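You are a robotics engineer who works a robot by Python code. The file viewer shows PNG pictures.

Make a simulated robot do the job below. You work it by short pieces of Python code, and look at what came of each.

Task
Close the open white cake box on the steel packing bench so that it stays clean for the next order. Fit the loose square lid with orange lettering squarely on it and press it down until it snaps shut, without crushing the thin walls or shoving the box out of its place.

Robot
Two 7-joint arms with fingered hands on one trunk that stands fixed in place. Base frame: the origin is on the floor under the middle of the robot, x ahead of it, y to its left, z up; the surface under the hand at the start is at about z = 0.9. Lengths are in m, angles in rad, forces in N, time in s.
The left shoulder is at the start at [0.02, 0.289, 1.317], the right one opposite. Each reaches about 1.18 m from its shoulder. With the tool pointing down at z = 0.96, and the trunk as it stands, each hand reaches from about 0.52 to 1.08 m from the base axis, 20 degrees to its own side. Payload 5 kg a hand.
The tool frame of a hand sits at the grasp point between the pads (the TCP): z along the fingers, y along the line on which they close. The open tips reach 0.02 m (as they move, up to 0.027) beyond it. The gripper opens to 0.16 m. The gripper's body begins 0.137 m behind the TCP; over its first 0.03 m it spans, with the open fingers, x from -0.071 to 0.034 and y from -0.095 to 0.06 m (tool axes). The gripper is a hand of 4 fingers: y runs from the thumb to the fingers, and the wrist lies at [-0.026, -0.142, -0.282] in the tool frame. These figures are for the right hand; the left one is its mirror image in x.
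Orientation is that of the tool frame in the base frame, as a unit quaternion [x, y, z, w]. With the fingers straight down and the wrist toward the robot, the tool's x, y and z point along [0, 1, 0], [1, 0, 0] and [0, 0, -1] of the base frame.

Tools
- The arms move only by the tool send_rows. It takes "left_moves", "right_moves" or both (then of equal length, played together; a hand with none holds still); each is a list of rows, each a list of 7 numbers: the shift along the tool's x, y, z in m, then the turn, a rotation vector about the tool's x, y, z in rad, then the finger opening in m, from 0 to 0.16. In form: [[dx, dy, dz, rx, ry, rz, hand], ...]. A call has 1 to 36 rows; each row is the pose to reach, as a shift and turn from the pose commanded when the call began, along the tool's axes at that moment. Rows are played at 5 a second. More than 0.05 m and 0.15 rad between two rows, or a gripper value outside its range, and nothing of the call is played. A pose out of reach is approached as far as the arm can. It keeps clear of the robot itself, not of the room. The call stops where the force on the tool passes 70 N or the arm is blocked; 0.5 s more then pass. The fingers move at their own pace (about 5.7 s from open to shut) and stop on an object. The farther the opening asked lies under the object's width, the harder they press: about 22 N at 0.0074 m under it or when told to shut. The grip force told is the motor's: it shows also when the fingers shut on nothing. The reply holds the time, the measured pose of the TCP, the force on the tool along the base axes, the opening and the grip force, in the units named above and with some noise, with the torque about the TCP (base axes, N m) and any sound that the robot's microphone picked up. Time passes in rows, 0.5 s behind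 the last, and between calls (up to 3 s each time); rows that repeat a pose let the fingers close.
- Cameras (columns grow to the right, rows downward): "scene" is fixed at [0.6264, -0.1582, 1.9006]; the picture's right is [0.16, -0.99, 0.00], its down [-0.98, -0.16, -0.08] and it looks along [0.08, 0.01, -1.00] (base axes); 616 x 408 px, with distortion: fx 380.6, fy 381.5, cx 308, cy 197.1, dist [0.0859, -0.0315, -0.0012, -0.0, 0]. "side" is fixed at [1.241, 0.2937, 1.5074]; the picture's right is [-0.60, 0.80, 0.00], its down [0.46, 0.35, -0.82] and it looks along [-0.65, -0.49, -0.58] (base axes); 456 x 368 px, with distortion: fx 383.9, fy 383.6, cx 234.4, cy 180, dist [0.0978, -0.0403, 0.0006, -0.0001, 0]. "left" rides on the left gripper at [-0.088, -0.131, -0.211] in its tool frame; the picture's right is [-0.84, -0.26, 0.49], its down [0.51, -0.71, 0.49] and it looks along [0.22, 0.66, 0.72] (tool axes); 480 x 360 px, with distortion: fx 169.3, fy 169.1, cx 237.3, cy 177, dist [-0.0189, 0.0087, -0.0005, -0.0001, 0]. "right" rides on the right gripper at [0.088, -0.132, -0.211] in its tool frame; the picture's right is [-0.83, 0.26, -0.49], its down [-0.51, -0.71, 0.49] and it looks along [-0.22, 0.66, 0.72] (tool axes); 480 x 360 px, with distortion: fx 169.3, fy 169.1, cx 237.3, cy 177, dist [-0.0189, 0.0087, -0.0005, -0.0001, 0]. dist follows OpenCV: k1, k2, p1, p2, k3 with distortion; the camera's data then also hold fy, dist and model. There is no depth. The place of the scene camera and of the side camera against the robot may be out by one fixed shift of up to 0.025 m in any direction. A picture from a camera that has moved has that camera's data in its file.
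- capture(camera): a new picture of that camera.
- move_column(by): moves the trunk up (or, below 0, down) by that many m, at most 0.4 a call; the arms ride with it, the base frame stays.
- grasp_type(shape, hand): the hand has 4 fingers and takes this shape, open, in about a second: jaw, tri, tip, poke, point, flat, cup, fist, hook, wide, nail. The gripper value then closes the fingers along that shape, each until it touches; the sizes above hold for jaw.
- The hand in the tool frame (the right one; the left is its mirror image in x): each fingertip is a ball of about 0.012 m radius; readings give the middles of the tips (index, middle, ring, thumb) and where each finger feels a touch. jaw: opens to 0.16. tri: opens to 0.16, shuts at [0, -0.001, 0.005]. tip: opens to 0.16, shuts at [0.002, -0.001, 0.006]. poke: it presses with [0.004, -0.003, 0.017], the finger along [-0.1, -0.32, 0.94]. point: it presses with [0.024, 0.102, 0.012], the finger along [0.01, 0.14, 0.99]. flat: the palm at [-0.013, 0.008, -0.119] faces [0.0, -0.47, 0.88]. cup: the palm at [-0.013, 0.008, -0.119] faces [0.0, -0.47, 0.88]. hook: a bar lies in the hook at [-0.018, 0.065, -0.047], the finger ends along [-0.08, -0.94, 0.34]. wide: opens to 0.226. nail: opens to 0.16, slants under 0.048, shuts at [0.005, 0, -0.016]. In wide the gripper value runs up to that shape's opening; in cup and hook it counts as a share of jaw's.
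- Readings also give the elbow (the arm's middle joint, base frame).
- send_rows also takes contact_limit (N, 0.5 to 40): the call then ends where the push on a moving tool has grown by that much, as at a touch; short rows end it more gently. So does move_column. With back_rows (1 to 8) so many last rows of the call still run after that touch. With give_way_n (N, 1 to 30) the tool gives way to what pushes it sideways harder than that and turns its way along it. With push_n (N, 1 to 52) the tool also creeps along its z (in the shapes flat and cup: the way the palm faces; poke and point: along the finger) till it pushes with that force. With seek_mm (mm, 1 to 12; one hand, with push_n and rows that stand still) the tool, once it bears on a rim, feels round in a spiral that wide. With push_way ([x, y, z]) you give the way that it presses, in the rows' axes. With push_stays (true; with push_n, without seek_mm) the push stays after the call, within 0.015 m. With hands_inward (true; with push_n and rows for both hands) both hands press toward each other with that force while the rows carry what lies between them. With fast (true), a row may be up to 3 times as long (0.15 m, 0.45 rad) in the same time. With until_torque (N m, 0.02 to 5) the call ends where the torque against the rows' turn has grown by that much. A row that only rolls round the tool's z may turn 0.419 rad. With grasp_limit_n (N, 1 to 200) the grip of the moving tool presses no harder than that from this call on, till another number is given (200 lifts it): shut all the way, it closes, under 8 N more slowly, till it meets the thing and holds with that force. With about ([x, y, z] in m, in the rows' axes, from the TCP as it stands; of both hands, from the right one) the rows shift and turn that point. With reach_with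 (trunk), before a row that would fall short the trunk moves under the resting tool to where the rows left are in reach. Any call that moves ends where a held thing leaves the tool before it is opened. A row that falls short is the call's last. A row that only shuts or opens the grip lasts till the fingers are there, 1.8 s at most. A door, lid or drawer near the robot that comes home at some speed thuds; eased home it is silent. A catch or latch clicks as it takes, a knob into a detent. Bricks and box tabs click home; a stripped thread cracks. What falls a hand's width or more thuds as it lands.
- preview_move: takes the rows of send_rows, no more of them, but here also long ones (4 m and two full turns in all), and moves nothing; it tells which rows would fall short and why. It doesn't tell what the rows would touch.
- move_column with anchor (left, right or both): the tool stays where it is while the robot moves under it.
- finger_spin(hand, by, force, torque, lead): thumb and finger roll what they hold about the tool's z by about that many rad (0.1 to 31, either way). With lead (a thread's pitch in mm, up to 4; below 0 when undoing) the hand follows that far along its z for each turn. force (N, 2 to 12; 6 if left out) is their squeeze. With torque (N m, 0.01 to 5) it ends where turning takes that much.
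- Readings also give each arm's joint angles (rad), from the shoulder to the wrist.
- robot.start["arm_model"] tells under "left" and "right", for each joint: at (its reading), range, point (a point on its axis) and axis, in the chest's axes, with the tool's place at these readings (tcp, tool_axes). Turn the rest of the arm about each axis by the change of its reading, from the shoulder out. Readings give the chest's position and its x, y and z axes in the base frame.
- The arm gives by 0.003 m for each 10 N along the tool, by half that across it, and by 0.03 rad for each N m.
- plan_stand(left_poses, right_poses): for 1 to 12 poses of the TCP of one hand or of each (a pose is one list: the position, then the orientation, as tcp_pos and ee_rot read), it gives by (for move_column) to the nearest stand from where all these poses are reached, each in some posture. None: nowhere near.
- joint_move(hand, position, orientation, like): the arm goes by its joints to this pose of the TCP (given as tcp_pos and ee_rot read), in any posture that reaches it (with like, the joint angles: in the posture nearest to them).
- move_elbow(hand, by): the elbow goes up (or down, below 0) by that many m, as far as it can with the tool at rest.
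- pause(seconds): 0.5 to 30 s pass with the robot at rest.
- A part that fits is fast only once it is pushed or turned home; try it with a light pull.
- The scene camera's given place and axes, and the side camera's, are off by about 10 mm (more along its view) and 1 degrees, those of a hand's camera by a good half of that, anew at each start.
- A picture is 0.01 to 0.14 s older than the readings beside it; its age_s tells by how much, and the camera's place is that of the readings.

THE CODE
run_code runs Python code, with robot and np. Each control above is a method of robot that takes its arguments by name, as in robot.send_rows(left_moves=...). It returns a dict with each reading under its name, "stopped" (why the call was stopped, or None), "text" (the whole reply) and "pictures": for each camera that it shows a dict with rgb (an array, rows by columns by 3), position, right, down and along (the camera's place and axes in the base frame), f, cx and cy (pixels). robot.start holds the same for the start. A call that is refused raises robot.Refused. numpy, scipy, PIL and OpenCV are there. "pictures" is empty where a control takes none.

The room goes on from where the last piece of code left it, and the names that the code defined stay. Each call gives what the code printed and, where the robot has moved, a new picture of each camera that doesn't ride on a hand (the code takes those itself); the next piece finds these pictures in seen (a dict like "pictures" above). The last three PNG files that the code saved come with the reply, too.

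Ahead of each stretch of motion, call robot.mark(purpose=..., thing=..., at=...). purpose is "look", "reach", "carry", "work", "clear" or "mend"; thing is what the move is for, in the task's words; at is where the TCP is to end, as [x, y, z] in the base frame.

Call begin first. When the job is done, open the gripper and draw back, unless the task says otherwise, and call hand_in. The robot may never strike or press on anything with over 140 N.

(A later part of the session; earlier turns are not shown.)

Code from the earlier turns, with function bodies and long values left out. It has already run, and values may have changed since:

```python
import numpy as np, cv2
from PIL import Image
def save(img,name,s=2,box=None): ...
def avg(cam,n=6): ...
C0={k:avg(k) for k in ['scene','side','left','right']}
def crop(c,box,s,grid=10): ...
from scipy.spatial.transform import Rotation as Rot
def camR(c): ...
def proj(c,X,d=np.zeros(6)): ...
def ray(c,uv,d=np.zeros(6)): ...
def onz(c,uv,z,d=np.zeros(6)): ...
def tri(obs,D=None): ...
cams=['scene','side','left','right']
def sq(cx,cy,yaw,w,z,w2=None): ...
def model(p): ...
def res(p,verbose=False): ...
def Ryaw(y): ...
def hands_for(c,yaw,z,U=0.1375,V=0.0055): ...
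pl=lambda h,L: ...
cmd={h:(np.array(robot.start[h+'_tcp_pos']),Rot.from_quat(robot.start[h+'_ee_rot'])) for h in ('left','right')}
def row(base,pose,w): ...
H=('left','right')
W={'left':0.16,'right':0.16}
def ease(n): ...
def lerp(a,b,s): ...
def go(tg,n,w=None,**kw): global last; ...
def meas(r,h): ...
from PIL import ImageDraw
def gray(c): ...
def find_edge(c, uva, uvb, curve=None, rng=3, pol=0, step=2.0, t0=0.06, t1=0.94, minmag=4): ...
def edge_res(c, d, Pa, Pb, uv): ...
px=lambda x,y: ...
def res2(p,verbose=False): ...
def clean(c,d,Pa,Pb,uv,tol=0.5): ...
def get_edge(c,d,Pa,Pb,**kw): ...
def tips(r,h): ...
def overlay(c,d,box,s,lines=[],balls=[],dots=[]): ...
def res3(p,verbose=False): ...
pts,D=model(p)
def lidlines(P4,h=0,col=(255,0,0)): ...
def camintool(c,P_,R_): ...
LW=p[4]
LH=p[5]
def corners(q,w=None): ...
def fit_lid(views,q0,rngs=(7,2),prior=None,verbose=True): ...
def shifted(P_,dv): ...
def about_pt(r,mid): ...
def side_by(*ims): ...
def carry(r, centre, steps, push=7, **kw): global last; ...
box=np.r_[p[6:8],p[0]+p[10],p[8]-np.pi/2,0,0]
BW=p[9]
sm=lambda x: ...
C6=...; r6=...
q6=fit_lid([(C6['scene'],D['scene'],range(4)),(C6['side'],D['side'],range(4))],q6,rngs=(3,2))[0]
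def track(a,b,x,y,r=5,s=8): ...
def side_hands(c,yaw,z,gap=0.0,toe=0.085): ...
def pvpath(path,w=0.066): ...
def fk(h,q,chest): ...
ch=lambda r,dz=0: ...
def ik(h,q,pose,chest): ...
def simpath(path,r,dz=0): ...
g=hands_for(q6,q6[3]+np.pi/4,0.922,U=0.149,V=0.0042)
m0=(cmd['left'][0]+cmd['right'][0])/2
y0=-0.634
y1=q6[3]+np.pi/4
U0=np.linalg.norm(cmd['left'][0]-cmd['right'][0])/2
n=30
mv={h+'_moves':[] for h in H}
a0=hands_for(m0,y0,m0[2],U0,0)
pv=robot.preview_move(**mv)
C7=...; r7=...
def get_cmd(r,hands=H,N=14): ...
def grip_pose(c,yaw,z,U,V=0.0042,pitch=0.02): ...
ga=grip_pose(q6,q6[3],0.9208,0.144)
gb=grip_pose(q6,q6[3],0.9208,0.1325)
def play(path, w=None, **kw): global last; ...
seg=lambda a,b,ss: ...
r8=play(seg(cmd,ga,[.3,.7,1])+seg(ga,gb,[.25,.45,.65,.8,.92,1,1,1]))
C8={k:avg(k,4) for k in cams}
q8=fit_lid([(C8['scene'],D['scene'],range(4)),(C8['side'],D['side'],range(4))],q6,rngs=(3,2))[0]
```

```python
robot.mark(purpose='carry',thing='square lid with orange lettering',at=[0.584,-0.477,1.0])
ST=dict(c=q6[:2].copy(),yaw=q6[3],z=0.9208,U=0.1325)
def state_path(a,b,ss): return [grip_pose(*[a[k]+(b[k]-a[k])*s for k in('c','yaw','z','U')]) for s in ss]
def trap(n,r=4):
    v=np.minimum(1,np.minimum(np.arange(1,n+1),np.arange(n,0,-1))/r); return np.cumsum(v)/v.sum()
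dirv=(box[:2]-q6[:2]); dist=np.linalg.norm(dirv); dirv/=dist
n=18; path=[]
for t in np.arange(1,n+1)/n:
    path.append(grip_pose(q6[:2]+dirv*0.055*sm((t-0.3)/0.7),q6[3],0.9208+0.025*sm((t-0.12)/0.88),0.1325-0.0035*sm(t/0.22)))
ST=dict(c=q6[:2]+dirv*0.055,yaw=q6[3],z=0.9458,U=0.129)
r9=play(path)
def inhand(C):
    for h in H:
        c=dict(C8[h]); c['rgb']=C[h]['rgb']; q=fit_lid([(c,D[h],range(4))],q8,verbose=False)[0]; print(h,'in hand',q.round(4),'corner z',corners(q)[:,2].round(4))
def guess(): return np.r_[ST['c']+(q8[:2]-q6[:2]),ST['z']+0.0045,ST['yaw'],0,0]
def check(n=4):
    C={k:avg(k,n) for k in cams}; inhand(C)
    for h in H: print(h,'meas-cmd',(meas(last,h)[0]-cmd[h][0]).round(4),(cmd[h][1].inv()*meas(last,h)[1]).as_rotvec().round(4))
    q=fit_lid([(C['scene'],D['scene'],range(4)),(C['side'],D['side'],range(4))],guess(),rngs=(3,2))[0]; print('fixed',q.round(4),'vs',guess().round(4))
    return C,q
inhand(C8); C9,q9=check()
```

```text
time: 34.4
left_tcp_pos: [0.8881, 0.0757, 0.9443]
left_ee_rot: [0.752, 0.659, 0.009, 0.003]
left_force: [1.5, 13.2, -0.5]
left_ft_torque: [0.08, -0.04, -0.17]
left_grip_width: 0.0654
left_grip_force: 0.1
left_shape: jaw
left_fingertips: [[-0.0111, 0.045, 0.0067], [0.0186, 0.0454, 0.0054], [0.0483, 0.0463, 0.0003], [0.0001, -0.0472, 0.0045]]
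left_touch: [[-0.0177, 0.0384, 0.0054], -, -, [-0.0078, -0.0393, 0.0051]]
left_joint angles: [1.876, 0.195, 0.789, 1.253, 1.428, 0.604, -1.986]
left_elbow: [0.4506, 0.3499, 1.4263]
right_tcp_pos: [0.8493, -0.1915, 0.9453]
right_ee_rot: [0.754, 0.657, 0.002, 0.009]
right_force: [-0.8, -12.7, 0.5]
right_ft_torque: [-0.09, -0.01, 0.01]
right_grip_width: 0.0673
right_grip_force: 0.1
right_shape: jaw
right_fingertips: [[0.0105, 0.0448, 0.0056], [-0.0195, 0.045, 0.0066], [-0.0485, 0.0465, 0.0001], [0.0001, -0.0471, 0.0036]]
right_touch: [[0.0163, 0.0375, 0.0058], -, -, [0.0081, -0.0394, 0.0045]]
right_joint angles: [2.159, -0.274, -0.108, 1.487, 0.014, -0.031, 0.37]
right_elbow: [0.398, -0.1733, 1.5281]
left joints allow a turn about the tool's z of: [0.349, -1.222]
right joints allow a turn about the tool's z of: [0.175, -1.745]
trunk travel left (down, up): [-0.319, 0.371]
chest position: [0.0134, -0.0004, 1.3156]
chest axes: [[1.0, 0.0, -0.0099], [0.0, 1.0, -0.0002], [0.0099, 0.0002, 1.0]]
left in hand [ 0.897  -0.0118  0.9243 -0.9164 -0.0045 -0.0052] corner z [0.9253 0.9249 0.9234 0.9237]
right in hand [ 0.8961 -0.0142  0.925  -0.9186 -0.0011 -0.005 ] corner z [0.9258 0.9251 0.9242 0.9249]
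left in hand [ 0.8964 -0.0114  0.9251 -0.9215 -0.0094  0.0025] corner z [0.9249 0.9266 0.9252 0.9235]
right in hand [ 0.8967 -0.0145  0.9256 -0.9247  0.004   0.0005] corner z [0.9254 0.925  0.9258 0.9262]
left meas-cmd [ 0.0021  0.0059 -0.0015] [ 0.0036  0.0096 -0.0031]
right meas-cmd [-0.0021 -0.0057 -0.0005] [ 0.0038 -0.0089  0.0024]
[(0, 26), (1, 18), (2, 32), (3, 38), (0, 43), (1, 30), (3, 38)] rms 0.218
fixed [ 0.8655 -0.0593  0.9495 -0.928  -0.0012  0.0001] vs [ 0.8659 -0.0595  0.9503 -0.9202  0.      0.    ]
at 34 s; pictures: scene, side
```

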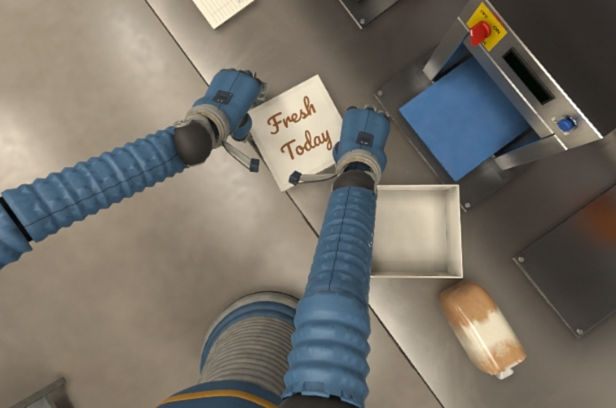

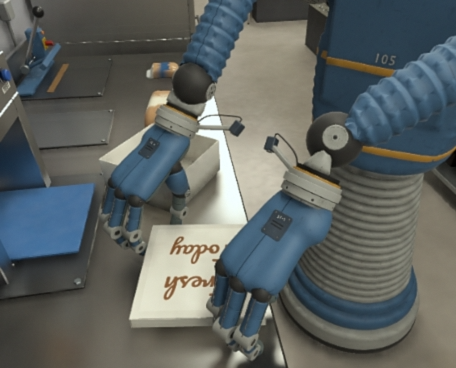

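```python
S0=dict(ST); goal=dict(c=box[:2]-(q9[:2]-ST['c']),yaw=box[3]-(q9[3]-ST['yaw']),z=1.042,U=0.129)
def at_s(s,z): return dict(c=S0['c']+(goal['c']-S0['c'])*s,yaw=S0['yaw']+(goal['yaw']-S0['yaw'])*s,z=z,U=ST['U'])
gp=lambda st:grip_pose(st['c'],st['yaw'],st['z'],st['U'])
n=32; zz=np.r_[trap(18,4),np.ones(14)]; ss=np.r_[np.zeros(13),trap(19,5)]*0.27
sts=[at_s(s,S0['z']+(goal['z']-S0['z'])*a) for s,a in zip(ss,zz)]
pv=play([gp(s) for s in sts],preview=True); print(pv['text'][:60])
if 'every row is in reach' in pv['text']:
    r10=play([gp(s) for s in sts]); ST=sts[-1]; C10,q10=check()
```

```text
every row is in reach
left fingertips at the last pose, as n
time: 41.6
left_tcp_pos: [0.849, -0.0132, 1.0425]
left_ee_rot: [0.794, 0.608, 0.011, 0.006]
left_force: [4.3, 13.1, -0.3]
left_ft_torque: [0.09, -0.03, -0.1]
left_grip_width: 0.0659
left_grip_force: 0.1
left_shape: jaw
left_fingertips: [[-0.0111, 0.045, 0.0067], [0.0186, 0.0454, 0.0054], [0.0483, 0.0463, 0.0003], [-0.0001, -0.0467, 0.0045]]
left_touch: [[-0.0185, 0.0383, 0.0058], -, -, [-0.0083, -0.0388, 0.0057]]
left_joint angles: [1.99, 0.154, 0.899, 1.321, 1.543, 0.688, -2.117]
left_elbow: [0.435, 0.3298, 1.4765]
right_tcp_pos: [0.7775, -0.2738, 1.0411]
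right_ee_rot: [0.794, 0.608, 0.003, 0.009]
right_force: [-4.3, -13.2, -0.1]
right_ft_torque: [-0.05, 0.0, 0.04]
right_grip_width: 0.0657
right_grip_force: 0.0
right_shape: jaw
right_fingertips: [[0.0106, 0.0448, 0.0074], [-0.0195, 0.045, 0.0066], [-0.0485, 0.0465, 0.0001], [-0.0002, -0.0471, 0.0057]]
right_touch: [[0.0165, 0.0387, 0.0056], -, -, [0.0085, -0.0388, 0.0051]]
right_joint angles: [2.424, -0.211, -0.122, 1.773, 0.026, -0.026, 0.363]
right_elbow: [0.331, -0.2013, 1.6224]
left joints allow a turn about the tool's z of: [0.349, -1.396]
right joints allow a turn about the tool's z of: [0.175, -2.443]
trunk travel left (down, up): [-0.319, 0.371]
chest position: [0.0121, -0.0011, 1.3158]
chest axes: [[1.0, 0.0, -0.0092], [0.0, 1.0, 0.0006], [0.0092, -0.0006, 1.0]]
left in hand [ 0.8969 -0.012   0.9244 -0.9174 -0.0002  0.002 ] corner z [0.9241 0.9245 0.9247 0.9243]
right in hand [ 0.897  -0.0147  0.9256 -0.9251  0.0065 -0.0041] corner z [0.9261 0.9245 0.9251 0.9267]
left meas-cmd [0.0024 0.0044 0.0005] [-0.0029  0.0102 -0.0028]
right meas-cmd [-0.0011 -0.0073 -0.0009] [ 0.0021 -0.0061 -0.003 ]
[(0, 32), (1, 27), (2, 29), (3, 38), (0, 36), (1, 21), (2, 17), (3, 35)] rms 0.255
fixed [ 0.8098 -0.1448  1.0466 -1.0544  0.0126  0.0013] vs [ 0.8099 -0.143   1.0465 -1.0521  0.      0.    ]
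at 42 s; pictures: scene, side
```

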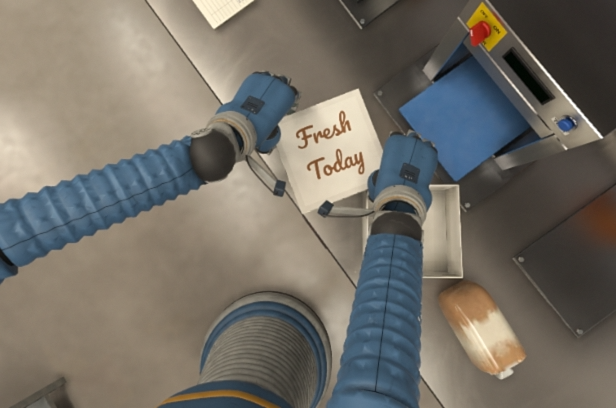

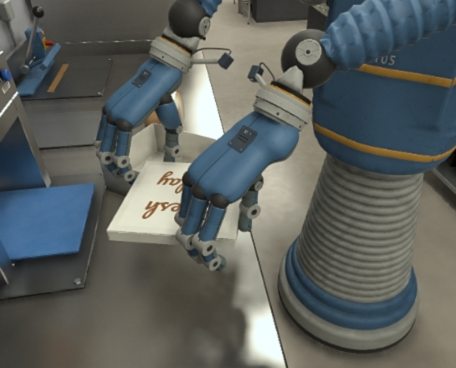

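```python
n=36; ss=0.27+0.73*trap(n,5)
sts=[at_s(s,1.042-0.009*sm((i+1-26)/10)) for i,s in enumerate(ss)]
pv=play([gp(s) for s in sts],preview=True); print(pv['text'][:60])
if 'every row is in reach' in pv['text']:
    r11=play([gp(s) for s in sts]); ST=sts[-1]; C11,q11=check(8)
    print('box',box.round(4))
    side_by(crop(C11['left'],(160,40,480,360),2.5,50),crop(C11['right'],(0,40,320,360),2.5,50)).save('a.png')
    side_by(crop(C11['side'],(85,90,235,225),5.5),crop(C11['scene'],(345,165,485,300),5.5)).save('b.png')
```

```text
every row is in reach
left fingertips at the last pose, as n
time: 49.4
left_tcp_pos: [0.7404, -0.2617, 1.0347]
left_ee_rot: [0.889, 0.458, 0.008, 0.006]
left_force: [5.8, 11.2, 0.0]
left_ft_torque: [0.07, -0.08, -0.17]
left_grip_width: 0.0661
left_grip_force: 0.1
left_shape: jaw
left_fingertips: [[-0.0106, 0.0455, 0.006], [0.0186, 0.0454, 0.0054], [0.0483, 0.0463, 0.0003], [-0.0002, -0.0467, 0.005]]
left_touch: [[-0.0169, 0.0379, 0.0061], -, -, [-0.0071, -0.0388, 0.0055]]
left_joint angles: [1.92, -0.148, 1.045, 1.203, 1.602, 0.679, -2.285]
left_elbow: [0.4353, 0.1941, 1.4489]
right_tcp_pos: [0.5818, -0.4804, 1.032]
right_ee_rot: [0.891, 0.455, 0.003, 0.01]
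right_force: [-6.7, -11.2, 0.3]
right_ft_torque: [-0.04, 0.05, -0.04]
right_grip_width: 0.0664
right_grip_force: 0.0
right_shape: jaw
right_fingertips: [[0.0111, 0.0446, 0.0054], [-0.0195, 0.045, 0.0066], [-0.0485, 0.0465, 0.0001], [-0.0002, -0.0471, 0.0057]]
right_touch: [[0.0168, 0.0381, 0.0062], -, -, [0.0074, -0.0397, 0.0059]]
right_joint angles: [2.574, -0.07, -0.367, 2.251, 0.054, 0.255, 0.372]
right_elbow: [0.2871, -0.2704, 1.6772]
left joints allow a turn about the tool's z of: [0.349, -0.873]
right joints allow a turn about the tool's z of: [0.524, -4.189]
trunk travel left (down, up): [-0.319, 0.371]
chest position: [0.0099, -0.0037, 1.3168]
chest axes: [[1.0, 0.0, -0.0078], [0.0, 1.0, 0.003], [0.0078, -0.003, 1.0]]
left in hand [ 0.8963 -0.0117  0.9241 -0.9247  0.0016 -0.0038] corner z [0.9247 0.9238 0.9236 0.9245]
right in hand [ 0.897  -0.0144  0.9262 -0.9236  0.0094  0.0015] corner z [0.9258 0.9247 0.9267 0.9277]
left meas-cmd [0.0045 0.0028 0.0017] [ 0.002   0.0088 -0.004 ]
right meas-cmd [-0.0035 -0.0065 -0.001 ] [-0.0005 -0.0038  0.003 ]
[(0, 45), (1, 39), (2, 13), (3, 28), (0, 18), (2, 16), (3, 23)] rms 0.222
fixed [ 0.6586 -0.3699  1.0364 -1.4139  0.0047 -0.0187] vs [ 0.6585 -0.3688  1.0375 -1.4088  0.      0.    ]
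box [ 0.6581 -0.3686  0.9984 -1.4166  0.      0.    ]
at 49 s; pictures: scene, side, a.png, b.png
```

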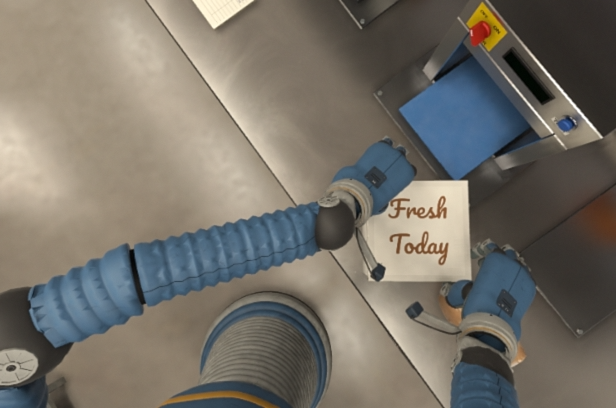

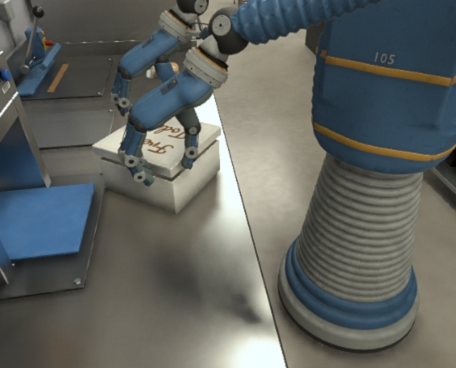

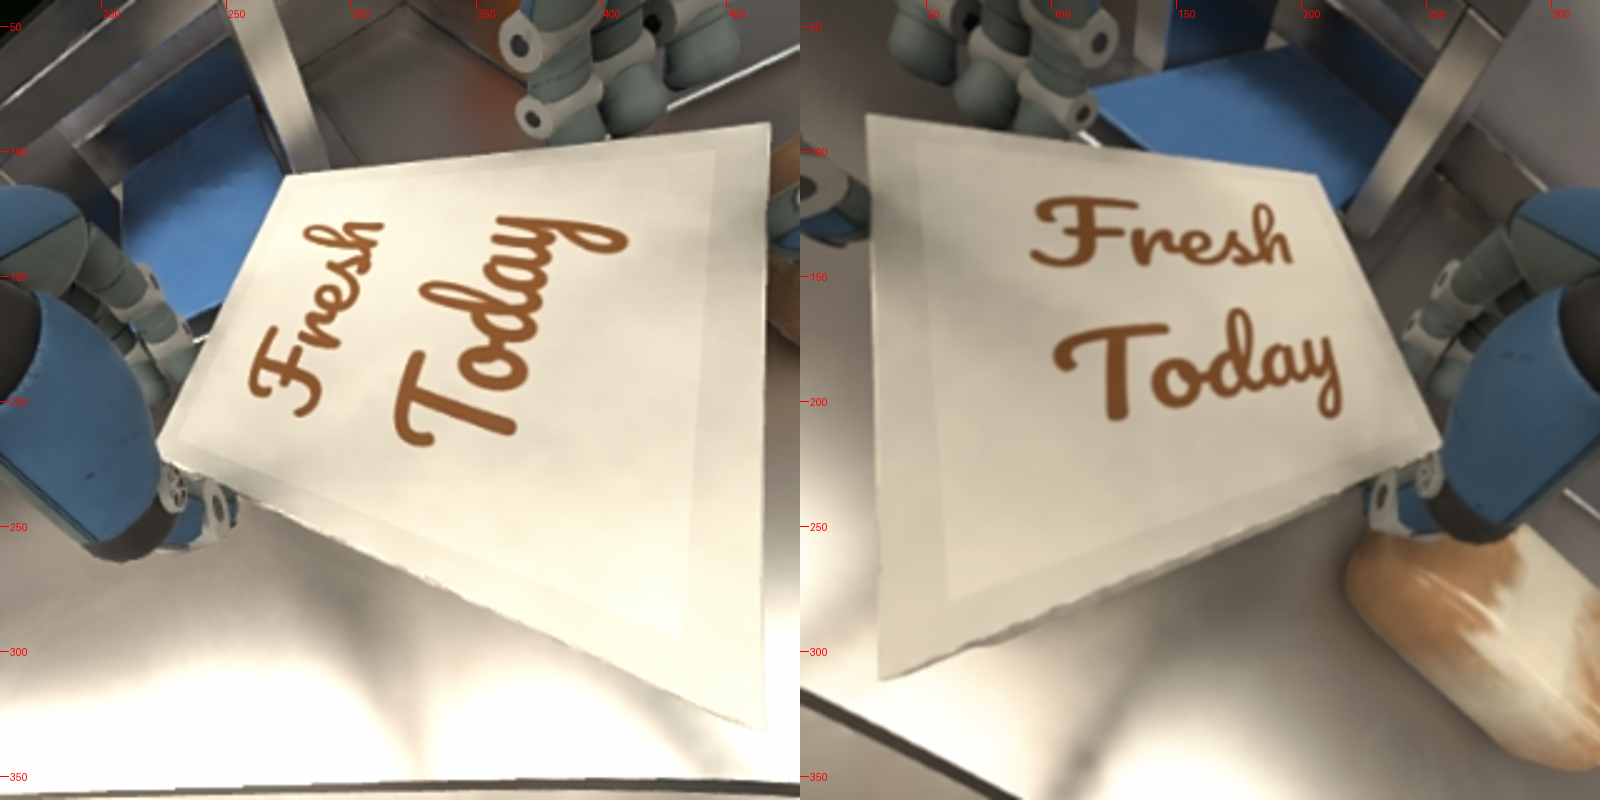

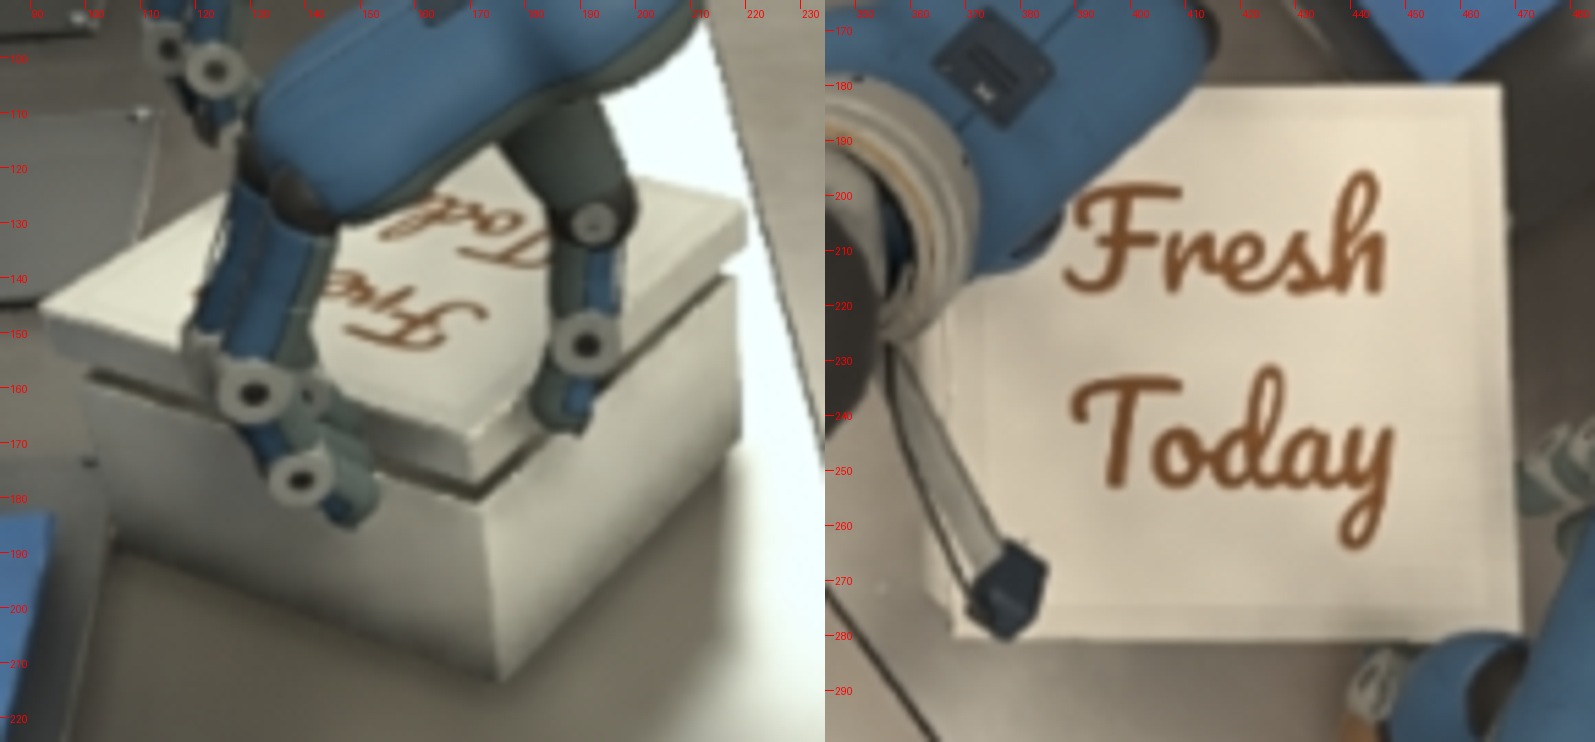

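```python
def rect(c,d,q,half=0.135,res=0.00025,z=None):
    Rm=Rot.from_euler('xy',q[4:6])*Rot.from_euler('z',q[3]); a=np.arange(-half,half,res)+res/2
    X,Y=np.meshgrid(a,a[::-1]); Pw=q[:3]+Rm.apply(np.c_[X.ravel(),Y.ravel(),np.zeros(X.size)])
    uv=proj(c,Pw,d).astype(np.float32).reshape(len(a),len(a),2)
    return cv2.remap(c['rgb'].astype(np.float32),uv[...,0],uv[...,1],cv2.INTER_CUBIC),a
# box from the close hand-camera views (relative size to the lid by the same cameras)
def ept(c,d,Pa,Pb,spans,rng=2,pol=-1):
    out=[get_edge(c,d,Pa,Pb,rng=rng,pol=pol,t0=a,t1=b,step=1.0,minmag=2) for a,b in spans]; return np.concatenate(out)
Bc=corners(box,BW)  # F,G,H,E
def local(c,d,uv,q):
    Rm=Rot.from_euler('xy',q[4:6])*Rot.from_euler('z',q[3]); o,v=ray(c,uv,d); o=Rm.inv().apply(o-q[:3]); v=Rm.inv().apply(v); return (o-v*(o[2]/v[:,2])[:,None])[:,:2]
def report(name,c,d,q,w,spans,ref=None,pols=(-1,-1,-1,-1),rng=2):
    P4=corners(q,w); ref=q if ref is None else ref; s=name+': '; allp=[]
    for i,sp in enumerate(spans):
        if not sp: continue
        uv=ept(c,d,P4[i],P4[(i+1)%4],sp,pol=pols[i],rng=rng)
        if len(uv)<4: continue
        allp+=list(uv); l=local(c,d,uv,ref); k=i%2; a,b=np.polyfit(l[:,1-k],l[:,k],1)
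        s+=' | %s n%d at %.0f: %.2f slope %.4f'%(['+X','-Y','-X','+Y'][i],len(uv),l[:,1-k].mean()*1e3,l[:,k].mean()*1e3,a*(1 if k else -1))
    print(s); return allp
full=[(.06,.94)]
report('box scene0',C0['scene'],D['scene'],box,BW,[full,full,[],full])
report('box scene7',C7['scene'],D['scene'],box,BW,[full,full,[],full])
report('box scene7 inner',C7['scene'],D['scene'],box,BW-0.006,[[],full,full,full],pols=(1,1,1,1))
report('box side0',C0['side'],D['side'],box,BW,[full,[(.05,.4)],[],full])
report('box left6',C6['left'],D['left'],box,BW,[[(.05,.8)],[(.3,.95)],[(.4,.95)],full],pols=(-1,0,0,-1),rng=3)
report('box right6',C6['right'],D['right'],box,BW,[full,[(.4,.95)],[(.3,.95)],[(.2,.95)]],pols=(-1,-1,-1,-1),rng=3)
for h in H: print(h,fit_lid([(C11[h],D[h],range(4))],guess())[0].round(4))
ref=box.copy(); ref[2]=1.0368
pa=report('lid scene',C11['scene'],D['scene'],ref,LW,[[(.04,.65),(.8,.96)],[(.25,.76),(.93,.98)],[(.03,.5)],[(.5,.96)]])
pb=report('lid side',C11['side'],D['side'],ref,LW,[[(.03,.5)],[(.75,.97)],[],[(.03,.15),(.65,.97)]],pols=(-1,1,0,-1))
ims=[Image.fromarray(np.clip(rect(c,D['scene'],q,res=0.0004)[0],0,255).astype(np.uint8)) for c,q in ((C7['scene'],box),(C11['scene'],ref))]
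for im,w in zip(ims,(BW,LW)):
    dr=ImageDraw.Draw(im); a,b=(0.135-w/2)/0.0004,(0.135+w/2)/0.0004
    for t in np.arange(a,b,30):
        for u in (a,b): dr.line([(t,u),(t+10,u)],fill=(255,0,0)); dr.line([(u,t),(u,t+10)],fill=(255,0,0))
side_by(*ims).save('a.png')
P4=corners(ref)
overlay(C11['side'],D['side'],(85,105,235,225),9,lines=lidlines(P4)+lidlines(P4,LH,(0,255,0))[2:]+lidlines(Bc,0,(0,0,255))[2:]).save('b.png')
ims=[Image.fromarray(np.clip(rect(C6[h],D[h],box,res=0.0004)[0],0,255).astype(np.uint8)) for h in H]
side_by(*ims).save('c.png')
```

```text
box scene0:  | +X n83 at -0: 110.28 slope 0.0032 | -Y n84 at 2: -110.19 slope 0.0023 | +Y n82 at -0: 110.07 slope 0.0000
box scene7:  | +X n83 at -0: 110.36 slope 0.0038 | -Y n84 at 2: -110.52 slope 0.0049 | +Y n82 at -0: 110.01 slope 0.0008
box scene7 inner:  | -Y n82 at 2: -105.41 slope 0.0011 | -X n73 at -10: -105.89 slope -0.0053 | +Y n78 at -2: 104.26 slope -0.0002
box side0:  | +X n59 at 7: 110.08 slope 0.0019 | -Y n25 at 58: -110.72 slope -0.0006 | +Y n69 at -4: 110.48 slope 0.0031
box left6:  | +X n107 at -3: 109.88 slope -0.0008 | -Y n119 at -41: -109.51 slope 0.0001 | -X n80 at -5: -108.89 slope -0.0014 | +Y n89 at -1: 109.13 slope 0.0001
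box right6:  | +X n87 at -2: 109.93 slope 0.0019 | -Y n95 at -60: -112.30 slope -0.0022 | -X n88 at -5: -109.60 slope 0.0037 | +Y n94 at -4: 108.05 slope 0.0011
[(0, 87), (1, 80), (2, 94), (3, 53)] rms 0.231
left [ 0.6587 -0.3703  1.0358 -1.4163  0.0038 -0.0073]
[(0, 53), (1, 97), (2, 79), (3, 77)] rms 0.206
right [ 0.6564 -0.3693  1.0366 -1.4181  0.0082 -0.0066]
lid scene:  | +X n80 at 9: 115.38 slope -0.0039 | -Y n53 at 1: -113.62 slope 0.0074 | -X n13 at -69: -113.08 slope -0.0167 | +Y n47 at 53: 114.76 slope 0.0023
lid side:  | +X n33 at 60: 116.67 slope -0.0090 | -Y n16 at -83: -113.79 slope 0.0165 | +Y n36 at 24: 112.81 slope 0.0084
at 49 s; pictures: a.png, b.png, c.png
```

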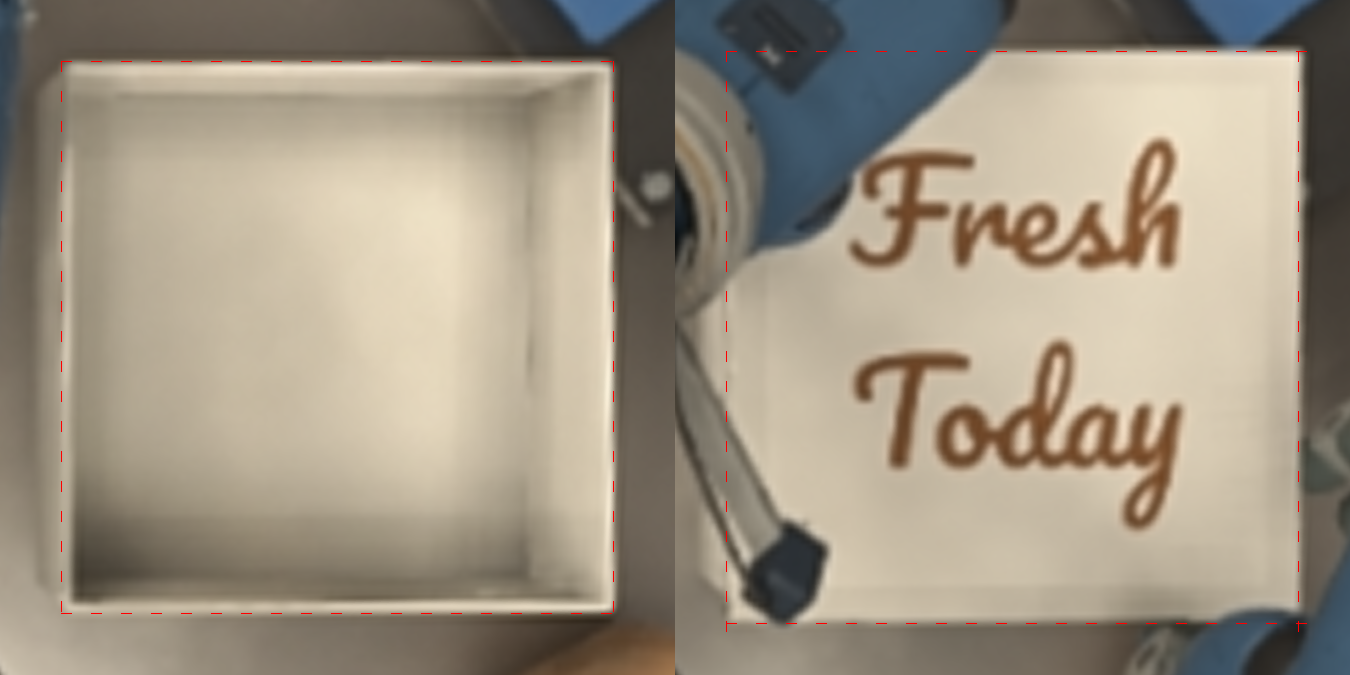

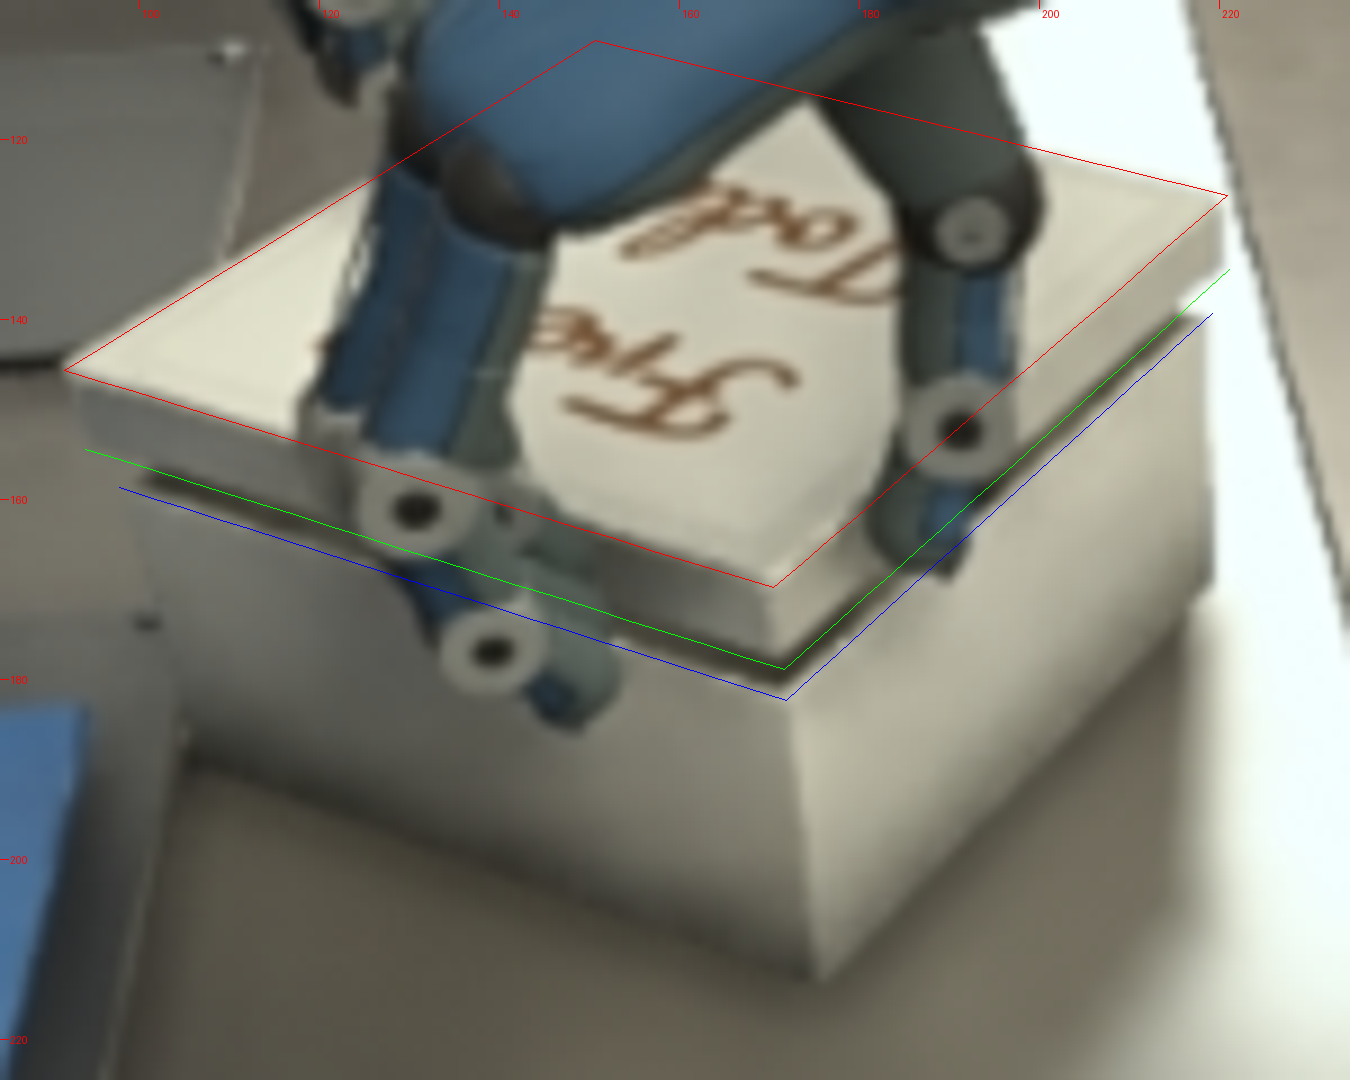

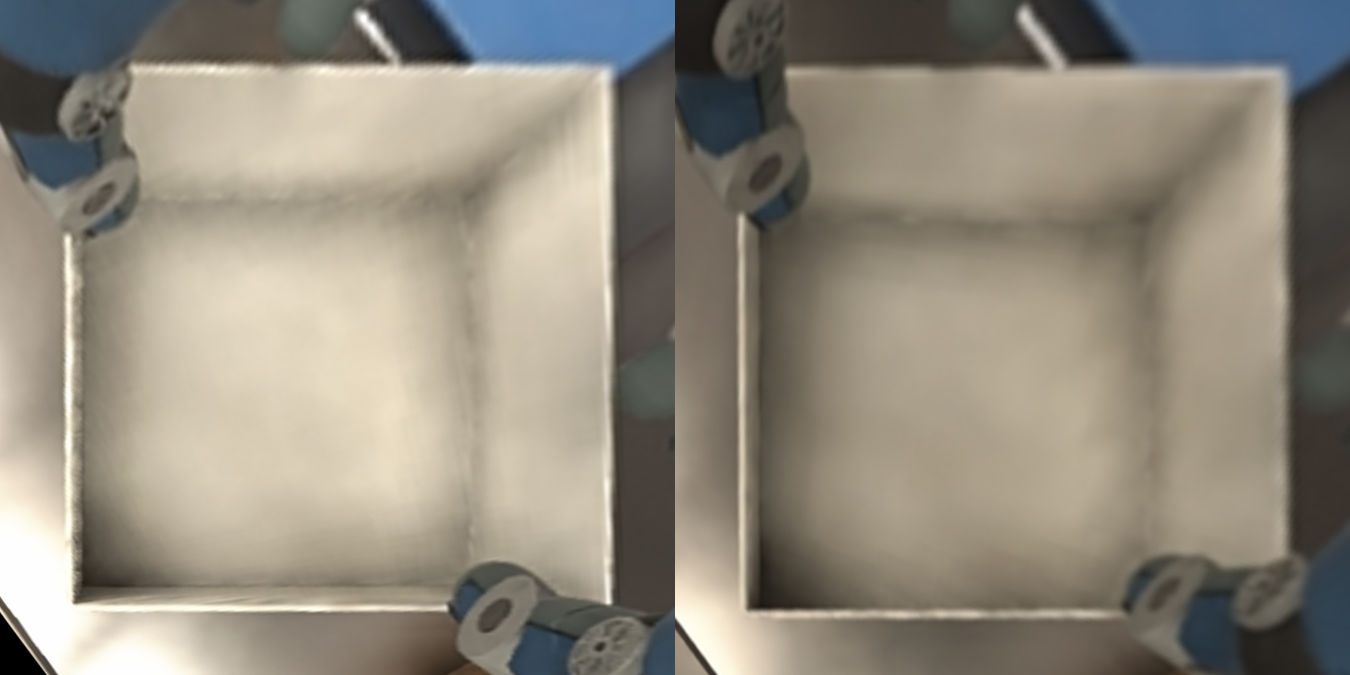

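```python
def rigid(dv,rv,centre,base=None):
    base=base or cmd; Rr=Rot.from_rotvec(rv); return {h:(centre+np.array(dv)+Rr.apply(base[h][0]-centre),Rr*base[h][1]) for h in H}
cen=lambda:(cmd['left'][0]+cmd['right'][0])/2
tg=rigid([-0.00086,0.001,-0.011],[-0.005,0.007,0],cen())
r12=play(seg(dict(cmd),tg,ease(5)))
def fine(z,n=8,draw=True):
    C={k:avg(k,n) for k in cams}; ref=box.copy(); ref[2]=z; qs=[]
    for h in H:
        q=fit_lid([(C[h],D[h],range(4))],ref,verbose=False)[0]; qs.append(q); print(h,q.round(4),'local mm',(Rot.from_euler('z',-box[3]).apply(q[:3]-box[:3])*1e3).round(1))
    ref[2]=np.mean([q[2] for q in qs])+0.0005
    report('lid scene',C['scene'],D['scene'],ref,LW,[[(.04,.65),(.8,.96)],[(.25,.76),(.93,.98)],[(.03,.5)],[(.5,.96)]])
    report('lid side',C['side'],D['side'],ref,LW,[[(.03,.5)],[(.75,.97)],[],[(.03,.15),(.65,.97)]],pols=(-1,1,0,-1))
    inhand(C); P4=corners(ref)
    if draw:
        overlay(C['side'],D['side'],(85,105,235,225),9,lines=lidlines(P4)).save('b.png')
        side_by(crop(C['left'],(160,40,480,360),2.5,50),crop(C['right'],(0,40,320,360),2.5,50)).save('a.png')
    return C,qs
C12,qs=fine(1.0255)
```

```text
time: 51.0
left_tcp_pos: [0.7407, -0.2603, 1.0221]
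left_ee_rot: [0.889, 0.458, 0.005, 0.006]
left_force: [7.3, 10.6, 0.1]
left_ft_torque: [0.04, -0.1, -0.15]
left_grip_width: 0.0654
left_grip_force: 0.0
left_shape: jaw
left_fingertips: [[-0.01, 0.0454, 0.0068], [0.0186, 0.0454, 0.0054], [0.0483, 0.0463, 0.0003], [0.0006, -0.0471, 0.0036]]
left_touch: [[-0.0171, 0.0381, 0.0061], -, -, [-0.0073, -0.0392, 0.0047]]
left_joint angles: [1.906, -0.15, 1.035, 1.203, 1.59, 0.665, -2.272]
left_elbow: [0.4382, 0.1952, 1.4452]
right_tcp_pos: [0.5825, -0.4778, 1.0219]
right_ee_rot: [0.891, 0.453, -0.003, 0.008]
right_force: [-6.8, -11.5, 0.9]
right_ft_torque: [-0.01, 0.07, -0.08]
right_grip_width: 0.0656
right_grip_force: 0.1
right_shape: jaw
right_fingertips: [[0.0101, 0.045, 0.0057], [-0.0195, 0.045, 0.0066], [-0.0485, 0.0465, 0.0001], [-0.0002, -0.0471, 0.0057]]
right_touch: [[0.018, 0.0378, 0.0057], -, -, [0.0084, -0.0397, 0.0048]]
right_joint angles: [2.548, -0.084, -0.368, 2.246, 0.038, 0.258, 0.407]
right_elbow: [0.2973, -0.2632, 1.669]
left joints allow a turn about the tool's z of: [0.349, -0.873]
right joints allow a turn about the tool's z of: [0.349, -4.189]
trunk travel left (down, up): [-0.319, 0.371]
chest position: [0.01, -0.0037, 1.3167]
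chest axes: [[1.0, 0.0, -0.0079], [0.0, 1.0, 0.003], [0.0079, -0.003, 1.0]]
left [ 0.6577 -0.369   1.0257 -1.4188  0.0006  0.0009] local mm [ 0.2 -0.4 27.3]
right [ 0.6563 -0.3684  1.0261 -1.4206  0.0052 -0.0028] local mm [-0.5 -1.8 27.7]
lid scene:  | +X n79 at 9: 114.42 slope -0.0039 | -Y n53 at 0: -113.71 slope 0.0046 | -X n11 at -72: -115.65 slope -0.0335 | +Y n46 at 53: 114.42 slope -0.0016
lid side:  | +X n33 at 61: 114.53 slope -0.0091 | -Y n16 at -84: -113.26 slope -0.0104 | +Y n37 at 23: 114.71 slope -0.0013
left in hand [ 0.8958 -0.0113  0.9239 -0.9274  0.0018 -0.0003] corner z [0.9239 0.9236 0.9239 0.9242]
right in hand [ 0.8969 -0.0149  0.9263 -0.9246  0.0133 -0.0054] corner z [0.9269 0.9241 0.9258 0.9286]
at 51 s; pictures: scene, side, b.png, a.png
```

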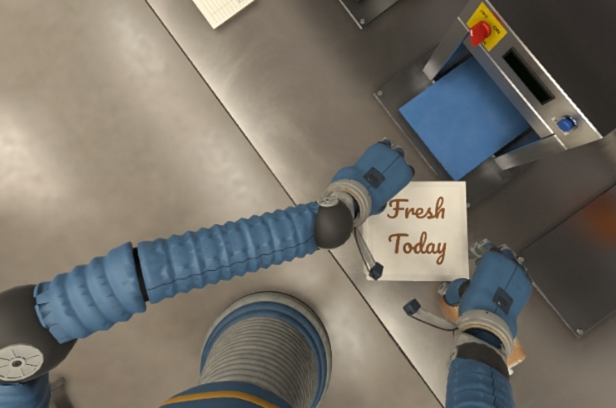

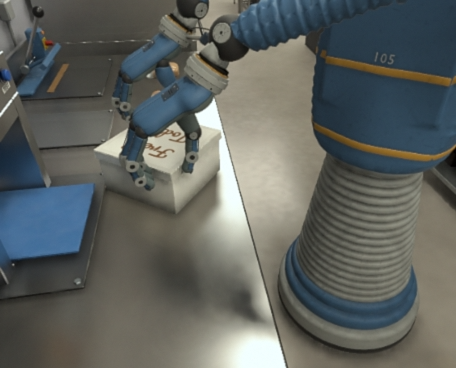

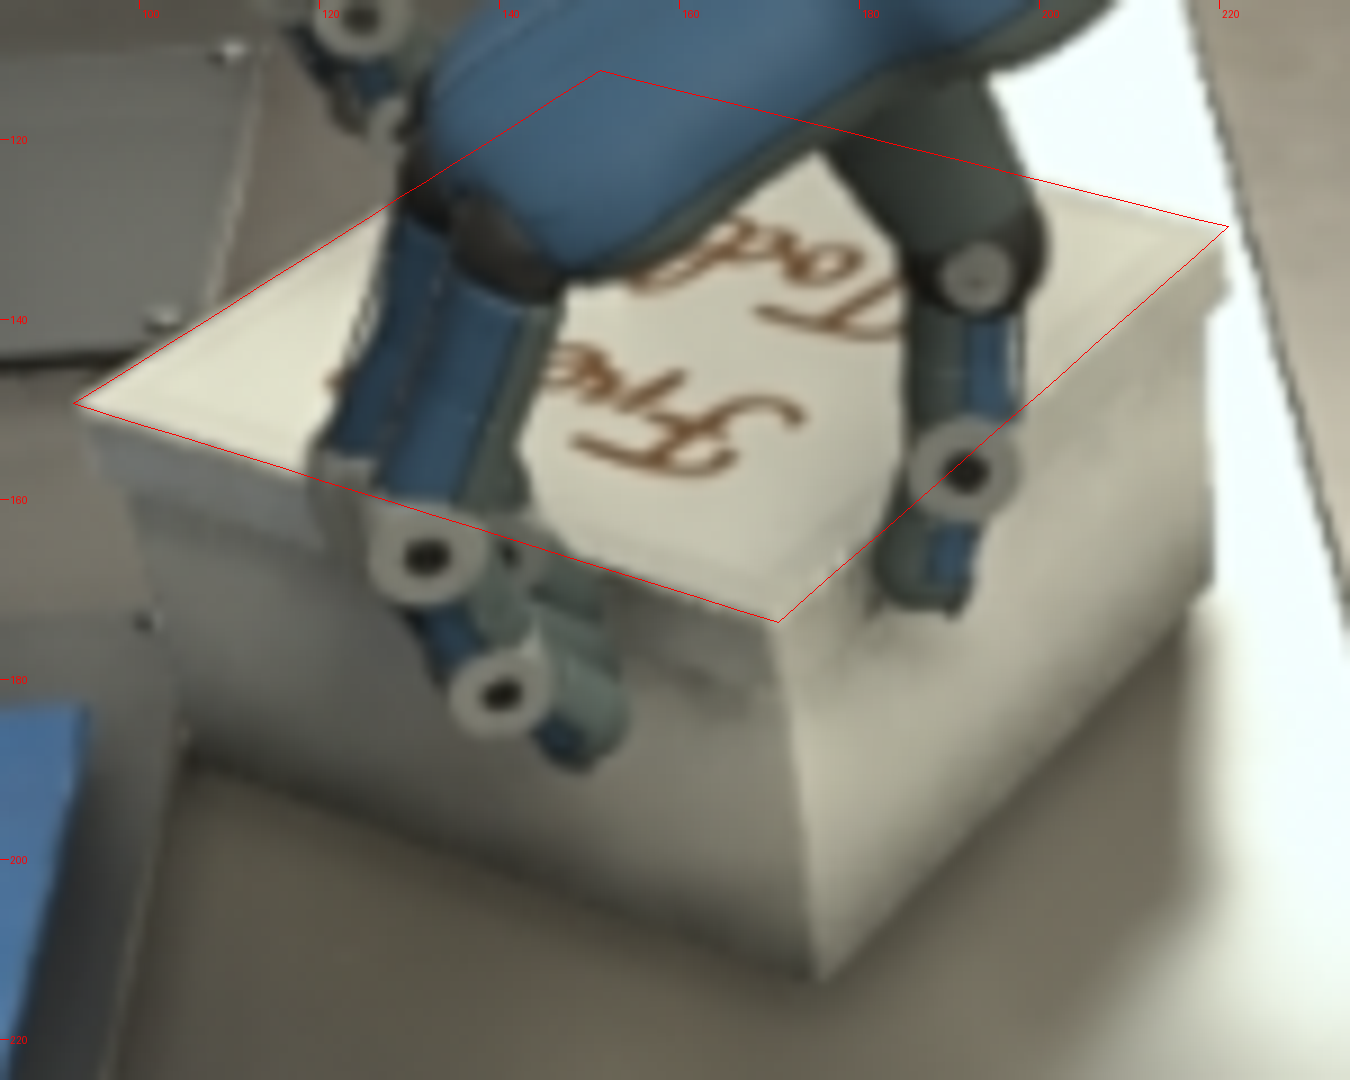

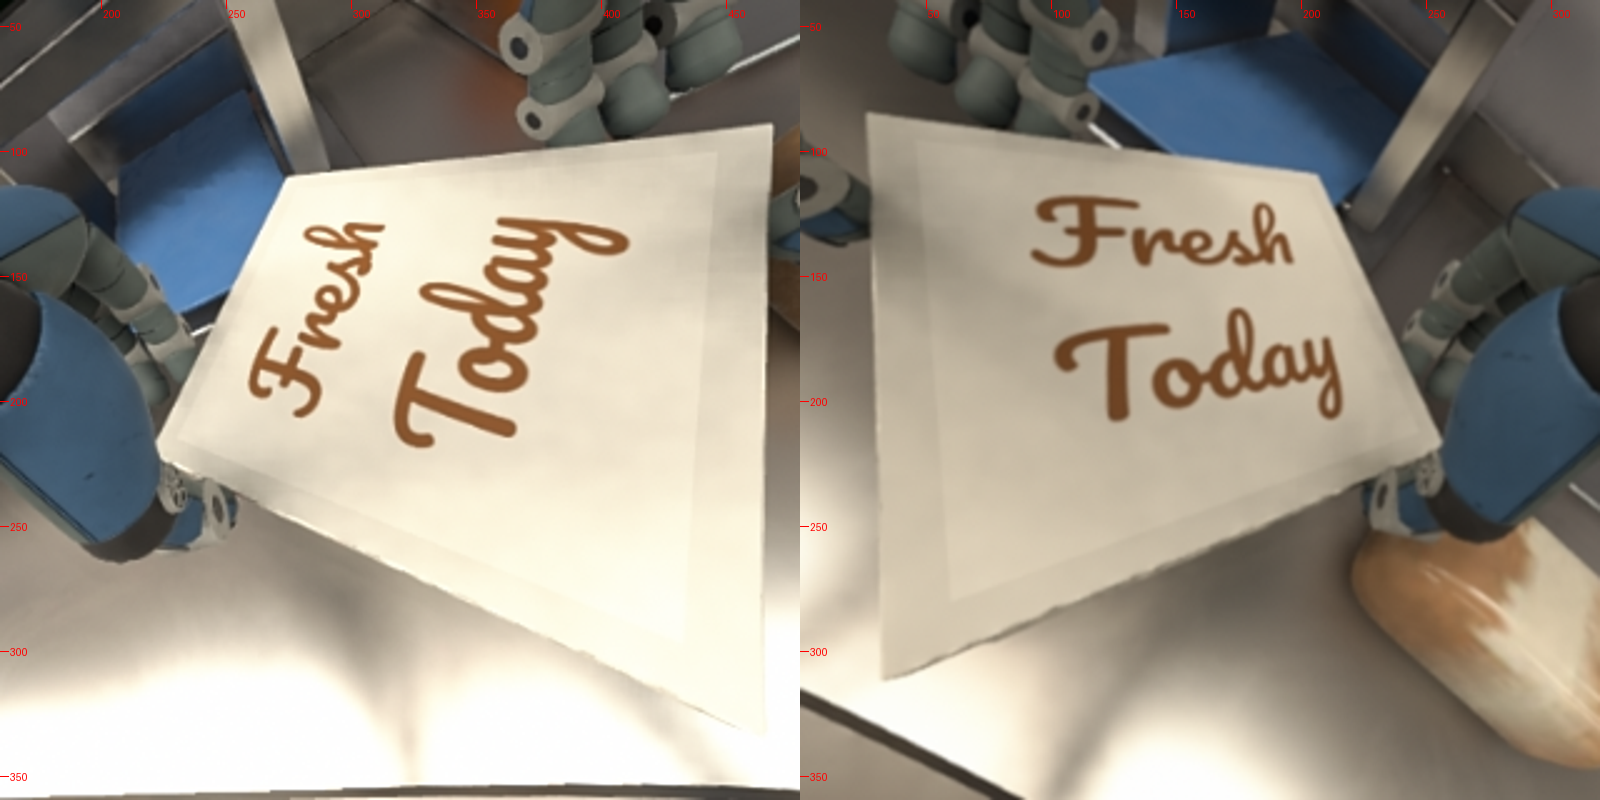

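```python
b0=dict(cmd); c0=cen()
path=[rigid([0,0,-0.011*s],[0,0,0.003*min(1,s*4)],c0,b0) for s in trap(7,2)]
r13=play(path)
C13,qs=fine(1.015)
```

```text
time: 52.8
left_tcp_pos: [0.7404, -0.2616, 1.0102]
left_ee_rot: [0.888, 0.459, 0.004, 0.007]
left_force: [8.3, 11.4, -0.1]
left_ft_torque: [0.11, 0.02, -0.1]
left_grip_width: 0.0652
left_grip_force: 0.1
left_shape: jaw
left_fingertips: [[-0.0115, 0.0452, 0.0063], [0.0186, 0.0454, 0.0054], [0.0483, 0.0463, 0.0003], [0.0012, -0.0473, 0.0047]]
left_touch: [[-0.0167, 0.0377, 0.0053], -, -, [-0.0074, -0.0385, 0.0055]]
left_joint angles: [1.894, -0.154, 1.026, 1.201, 1.58, 0.656, -2.26]
left_elbow: [0.4426, 0.191, 1.4372]
right_tcp_pos: [0.5816, -0.4781, 1.0123]
right_ee_rot: [0.892, 0.452, -0.002, 0.01]
right_force: [-7.6, -11.3, -0.2]
right_ft_torque: [-0.13, -0.04, -0.02]
right_grip_width: 0.0655
right_grip_force: 0.2
right_shape: jaw
right_fingertips: [[0.0104, 0.0446, 0.0068], [-0.0195, 0.045, 0.0066], [-0.0485, 0.0465, 0.0001], [-0.001, -0.0468, 0.0045]]
right_touch: [[0.0168, 0.0399, 0.0059], -, -, [0.0069, -0.0391, 0.0047]]
right_joint angles: [2.524, -0.082, -0.367, 2.246, 0.044, 0.284, 0.408]
right_elbow: [0.3047, -0.2655, 1.6621]
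left joints allow a turn about the tool's z of: [0.349, -0.873]
right joints allow a turn about the tool's z of: [0.349, -4.189]
trunk travel left (down, up): [-0.319, 0.371]
chest position: [0.0101, -0.0037, 1.3167]
chest axes: [[1.0, 0.0, -0.0079], [0.0, 1.0, 0.003], [0.0079, -0.003, 1.0]]
left [ 0.6583 -0.3697  1.0143 -1.4128 -0.0038  0.0037] local mm [ 1.  -0.  15.9]
right [ 0.6571 -0.3694  1.0153 -1.4177  0.0023  0.0018] local mm [ 0.5 -1.2 16.9]
lid scene:  | +X n77 at 10: 114.96 slope 0.0038 | -Y n52 at 1: -113.51 slope 0.0054 | -X n10 at -74: -114.84 slope -0.0225 | +Y n46 at 53: 114.74 slope 0.0052
lid side:  | +X n33 at 60: 115.95 slope -0.0018 | -Y n16 at -83: -115.02 slope -0.0298 | +Y n37 at 24: 114.01 slope 0.0013
left in hand [ 0.8963 -0.0116  0.924  -0.9254 -0.0002 -0.0028] corner z [0.9244 0.924  0.9235 0.924 ]
right in hand [ 0.8963 -0.0149  0.9256 -0.9201  0.0073 -0.0004] corner z [0.9255 0.9244 0.9257 0.9268]
at 53 s; pictures: scene, side, b.png, a.png
```

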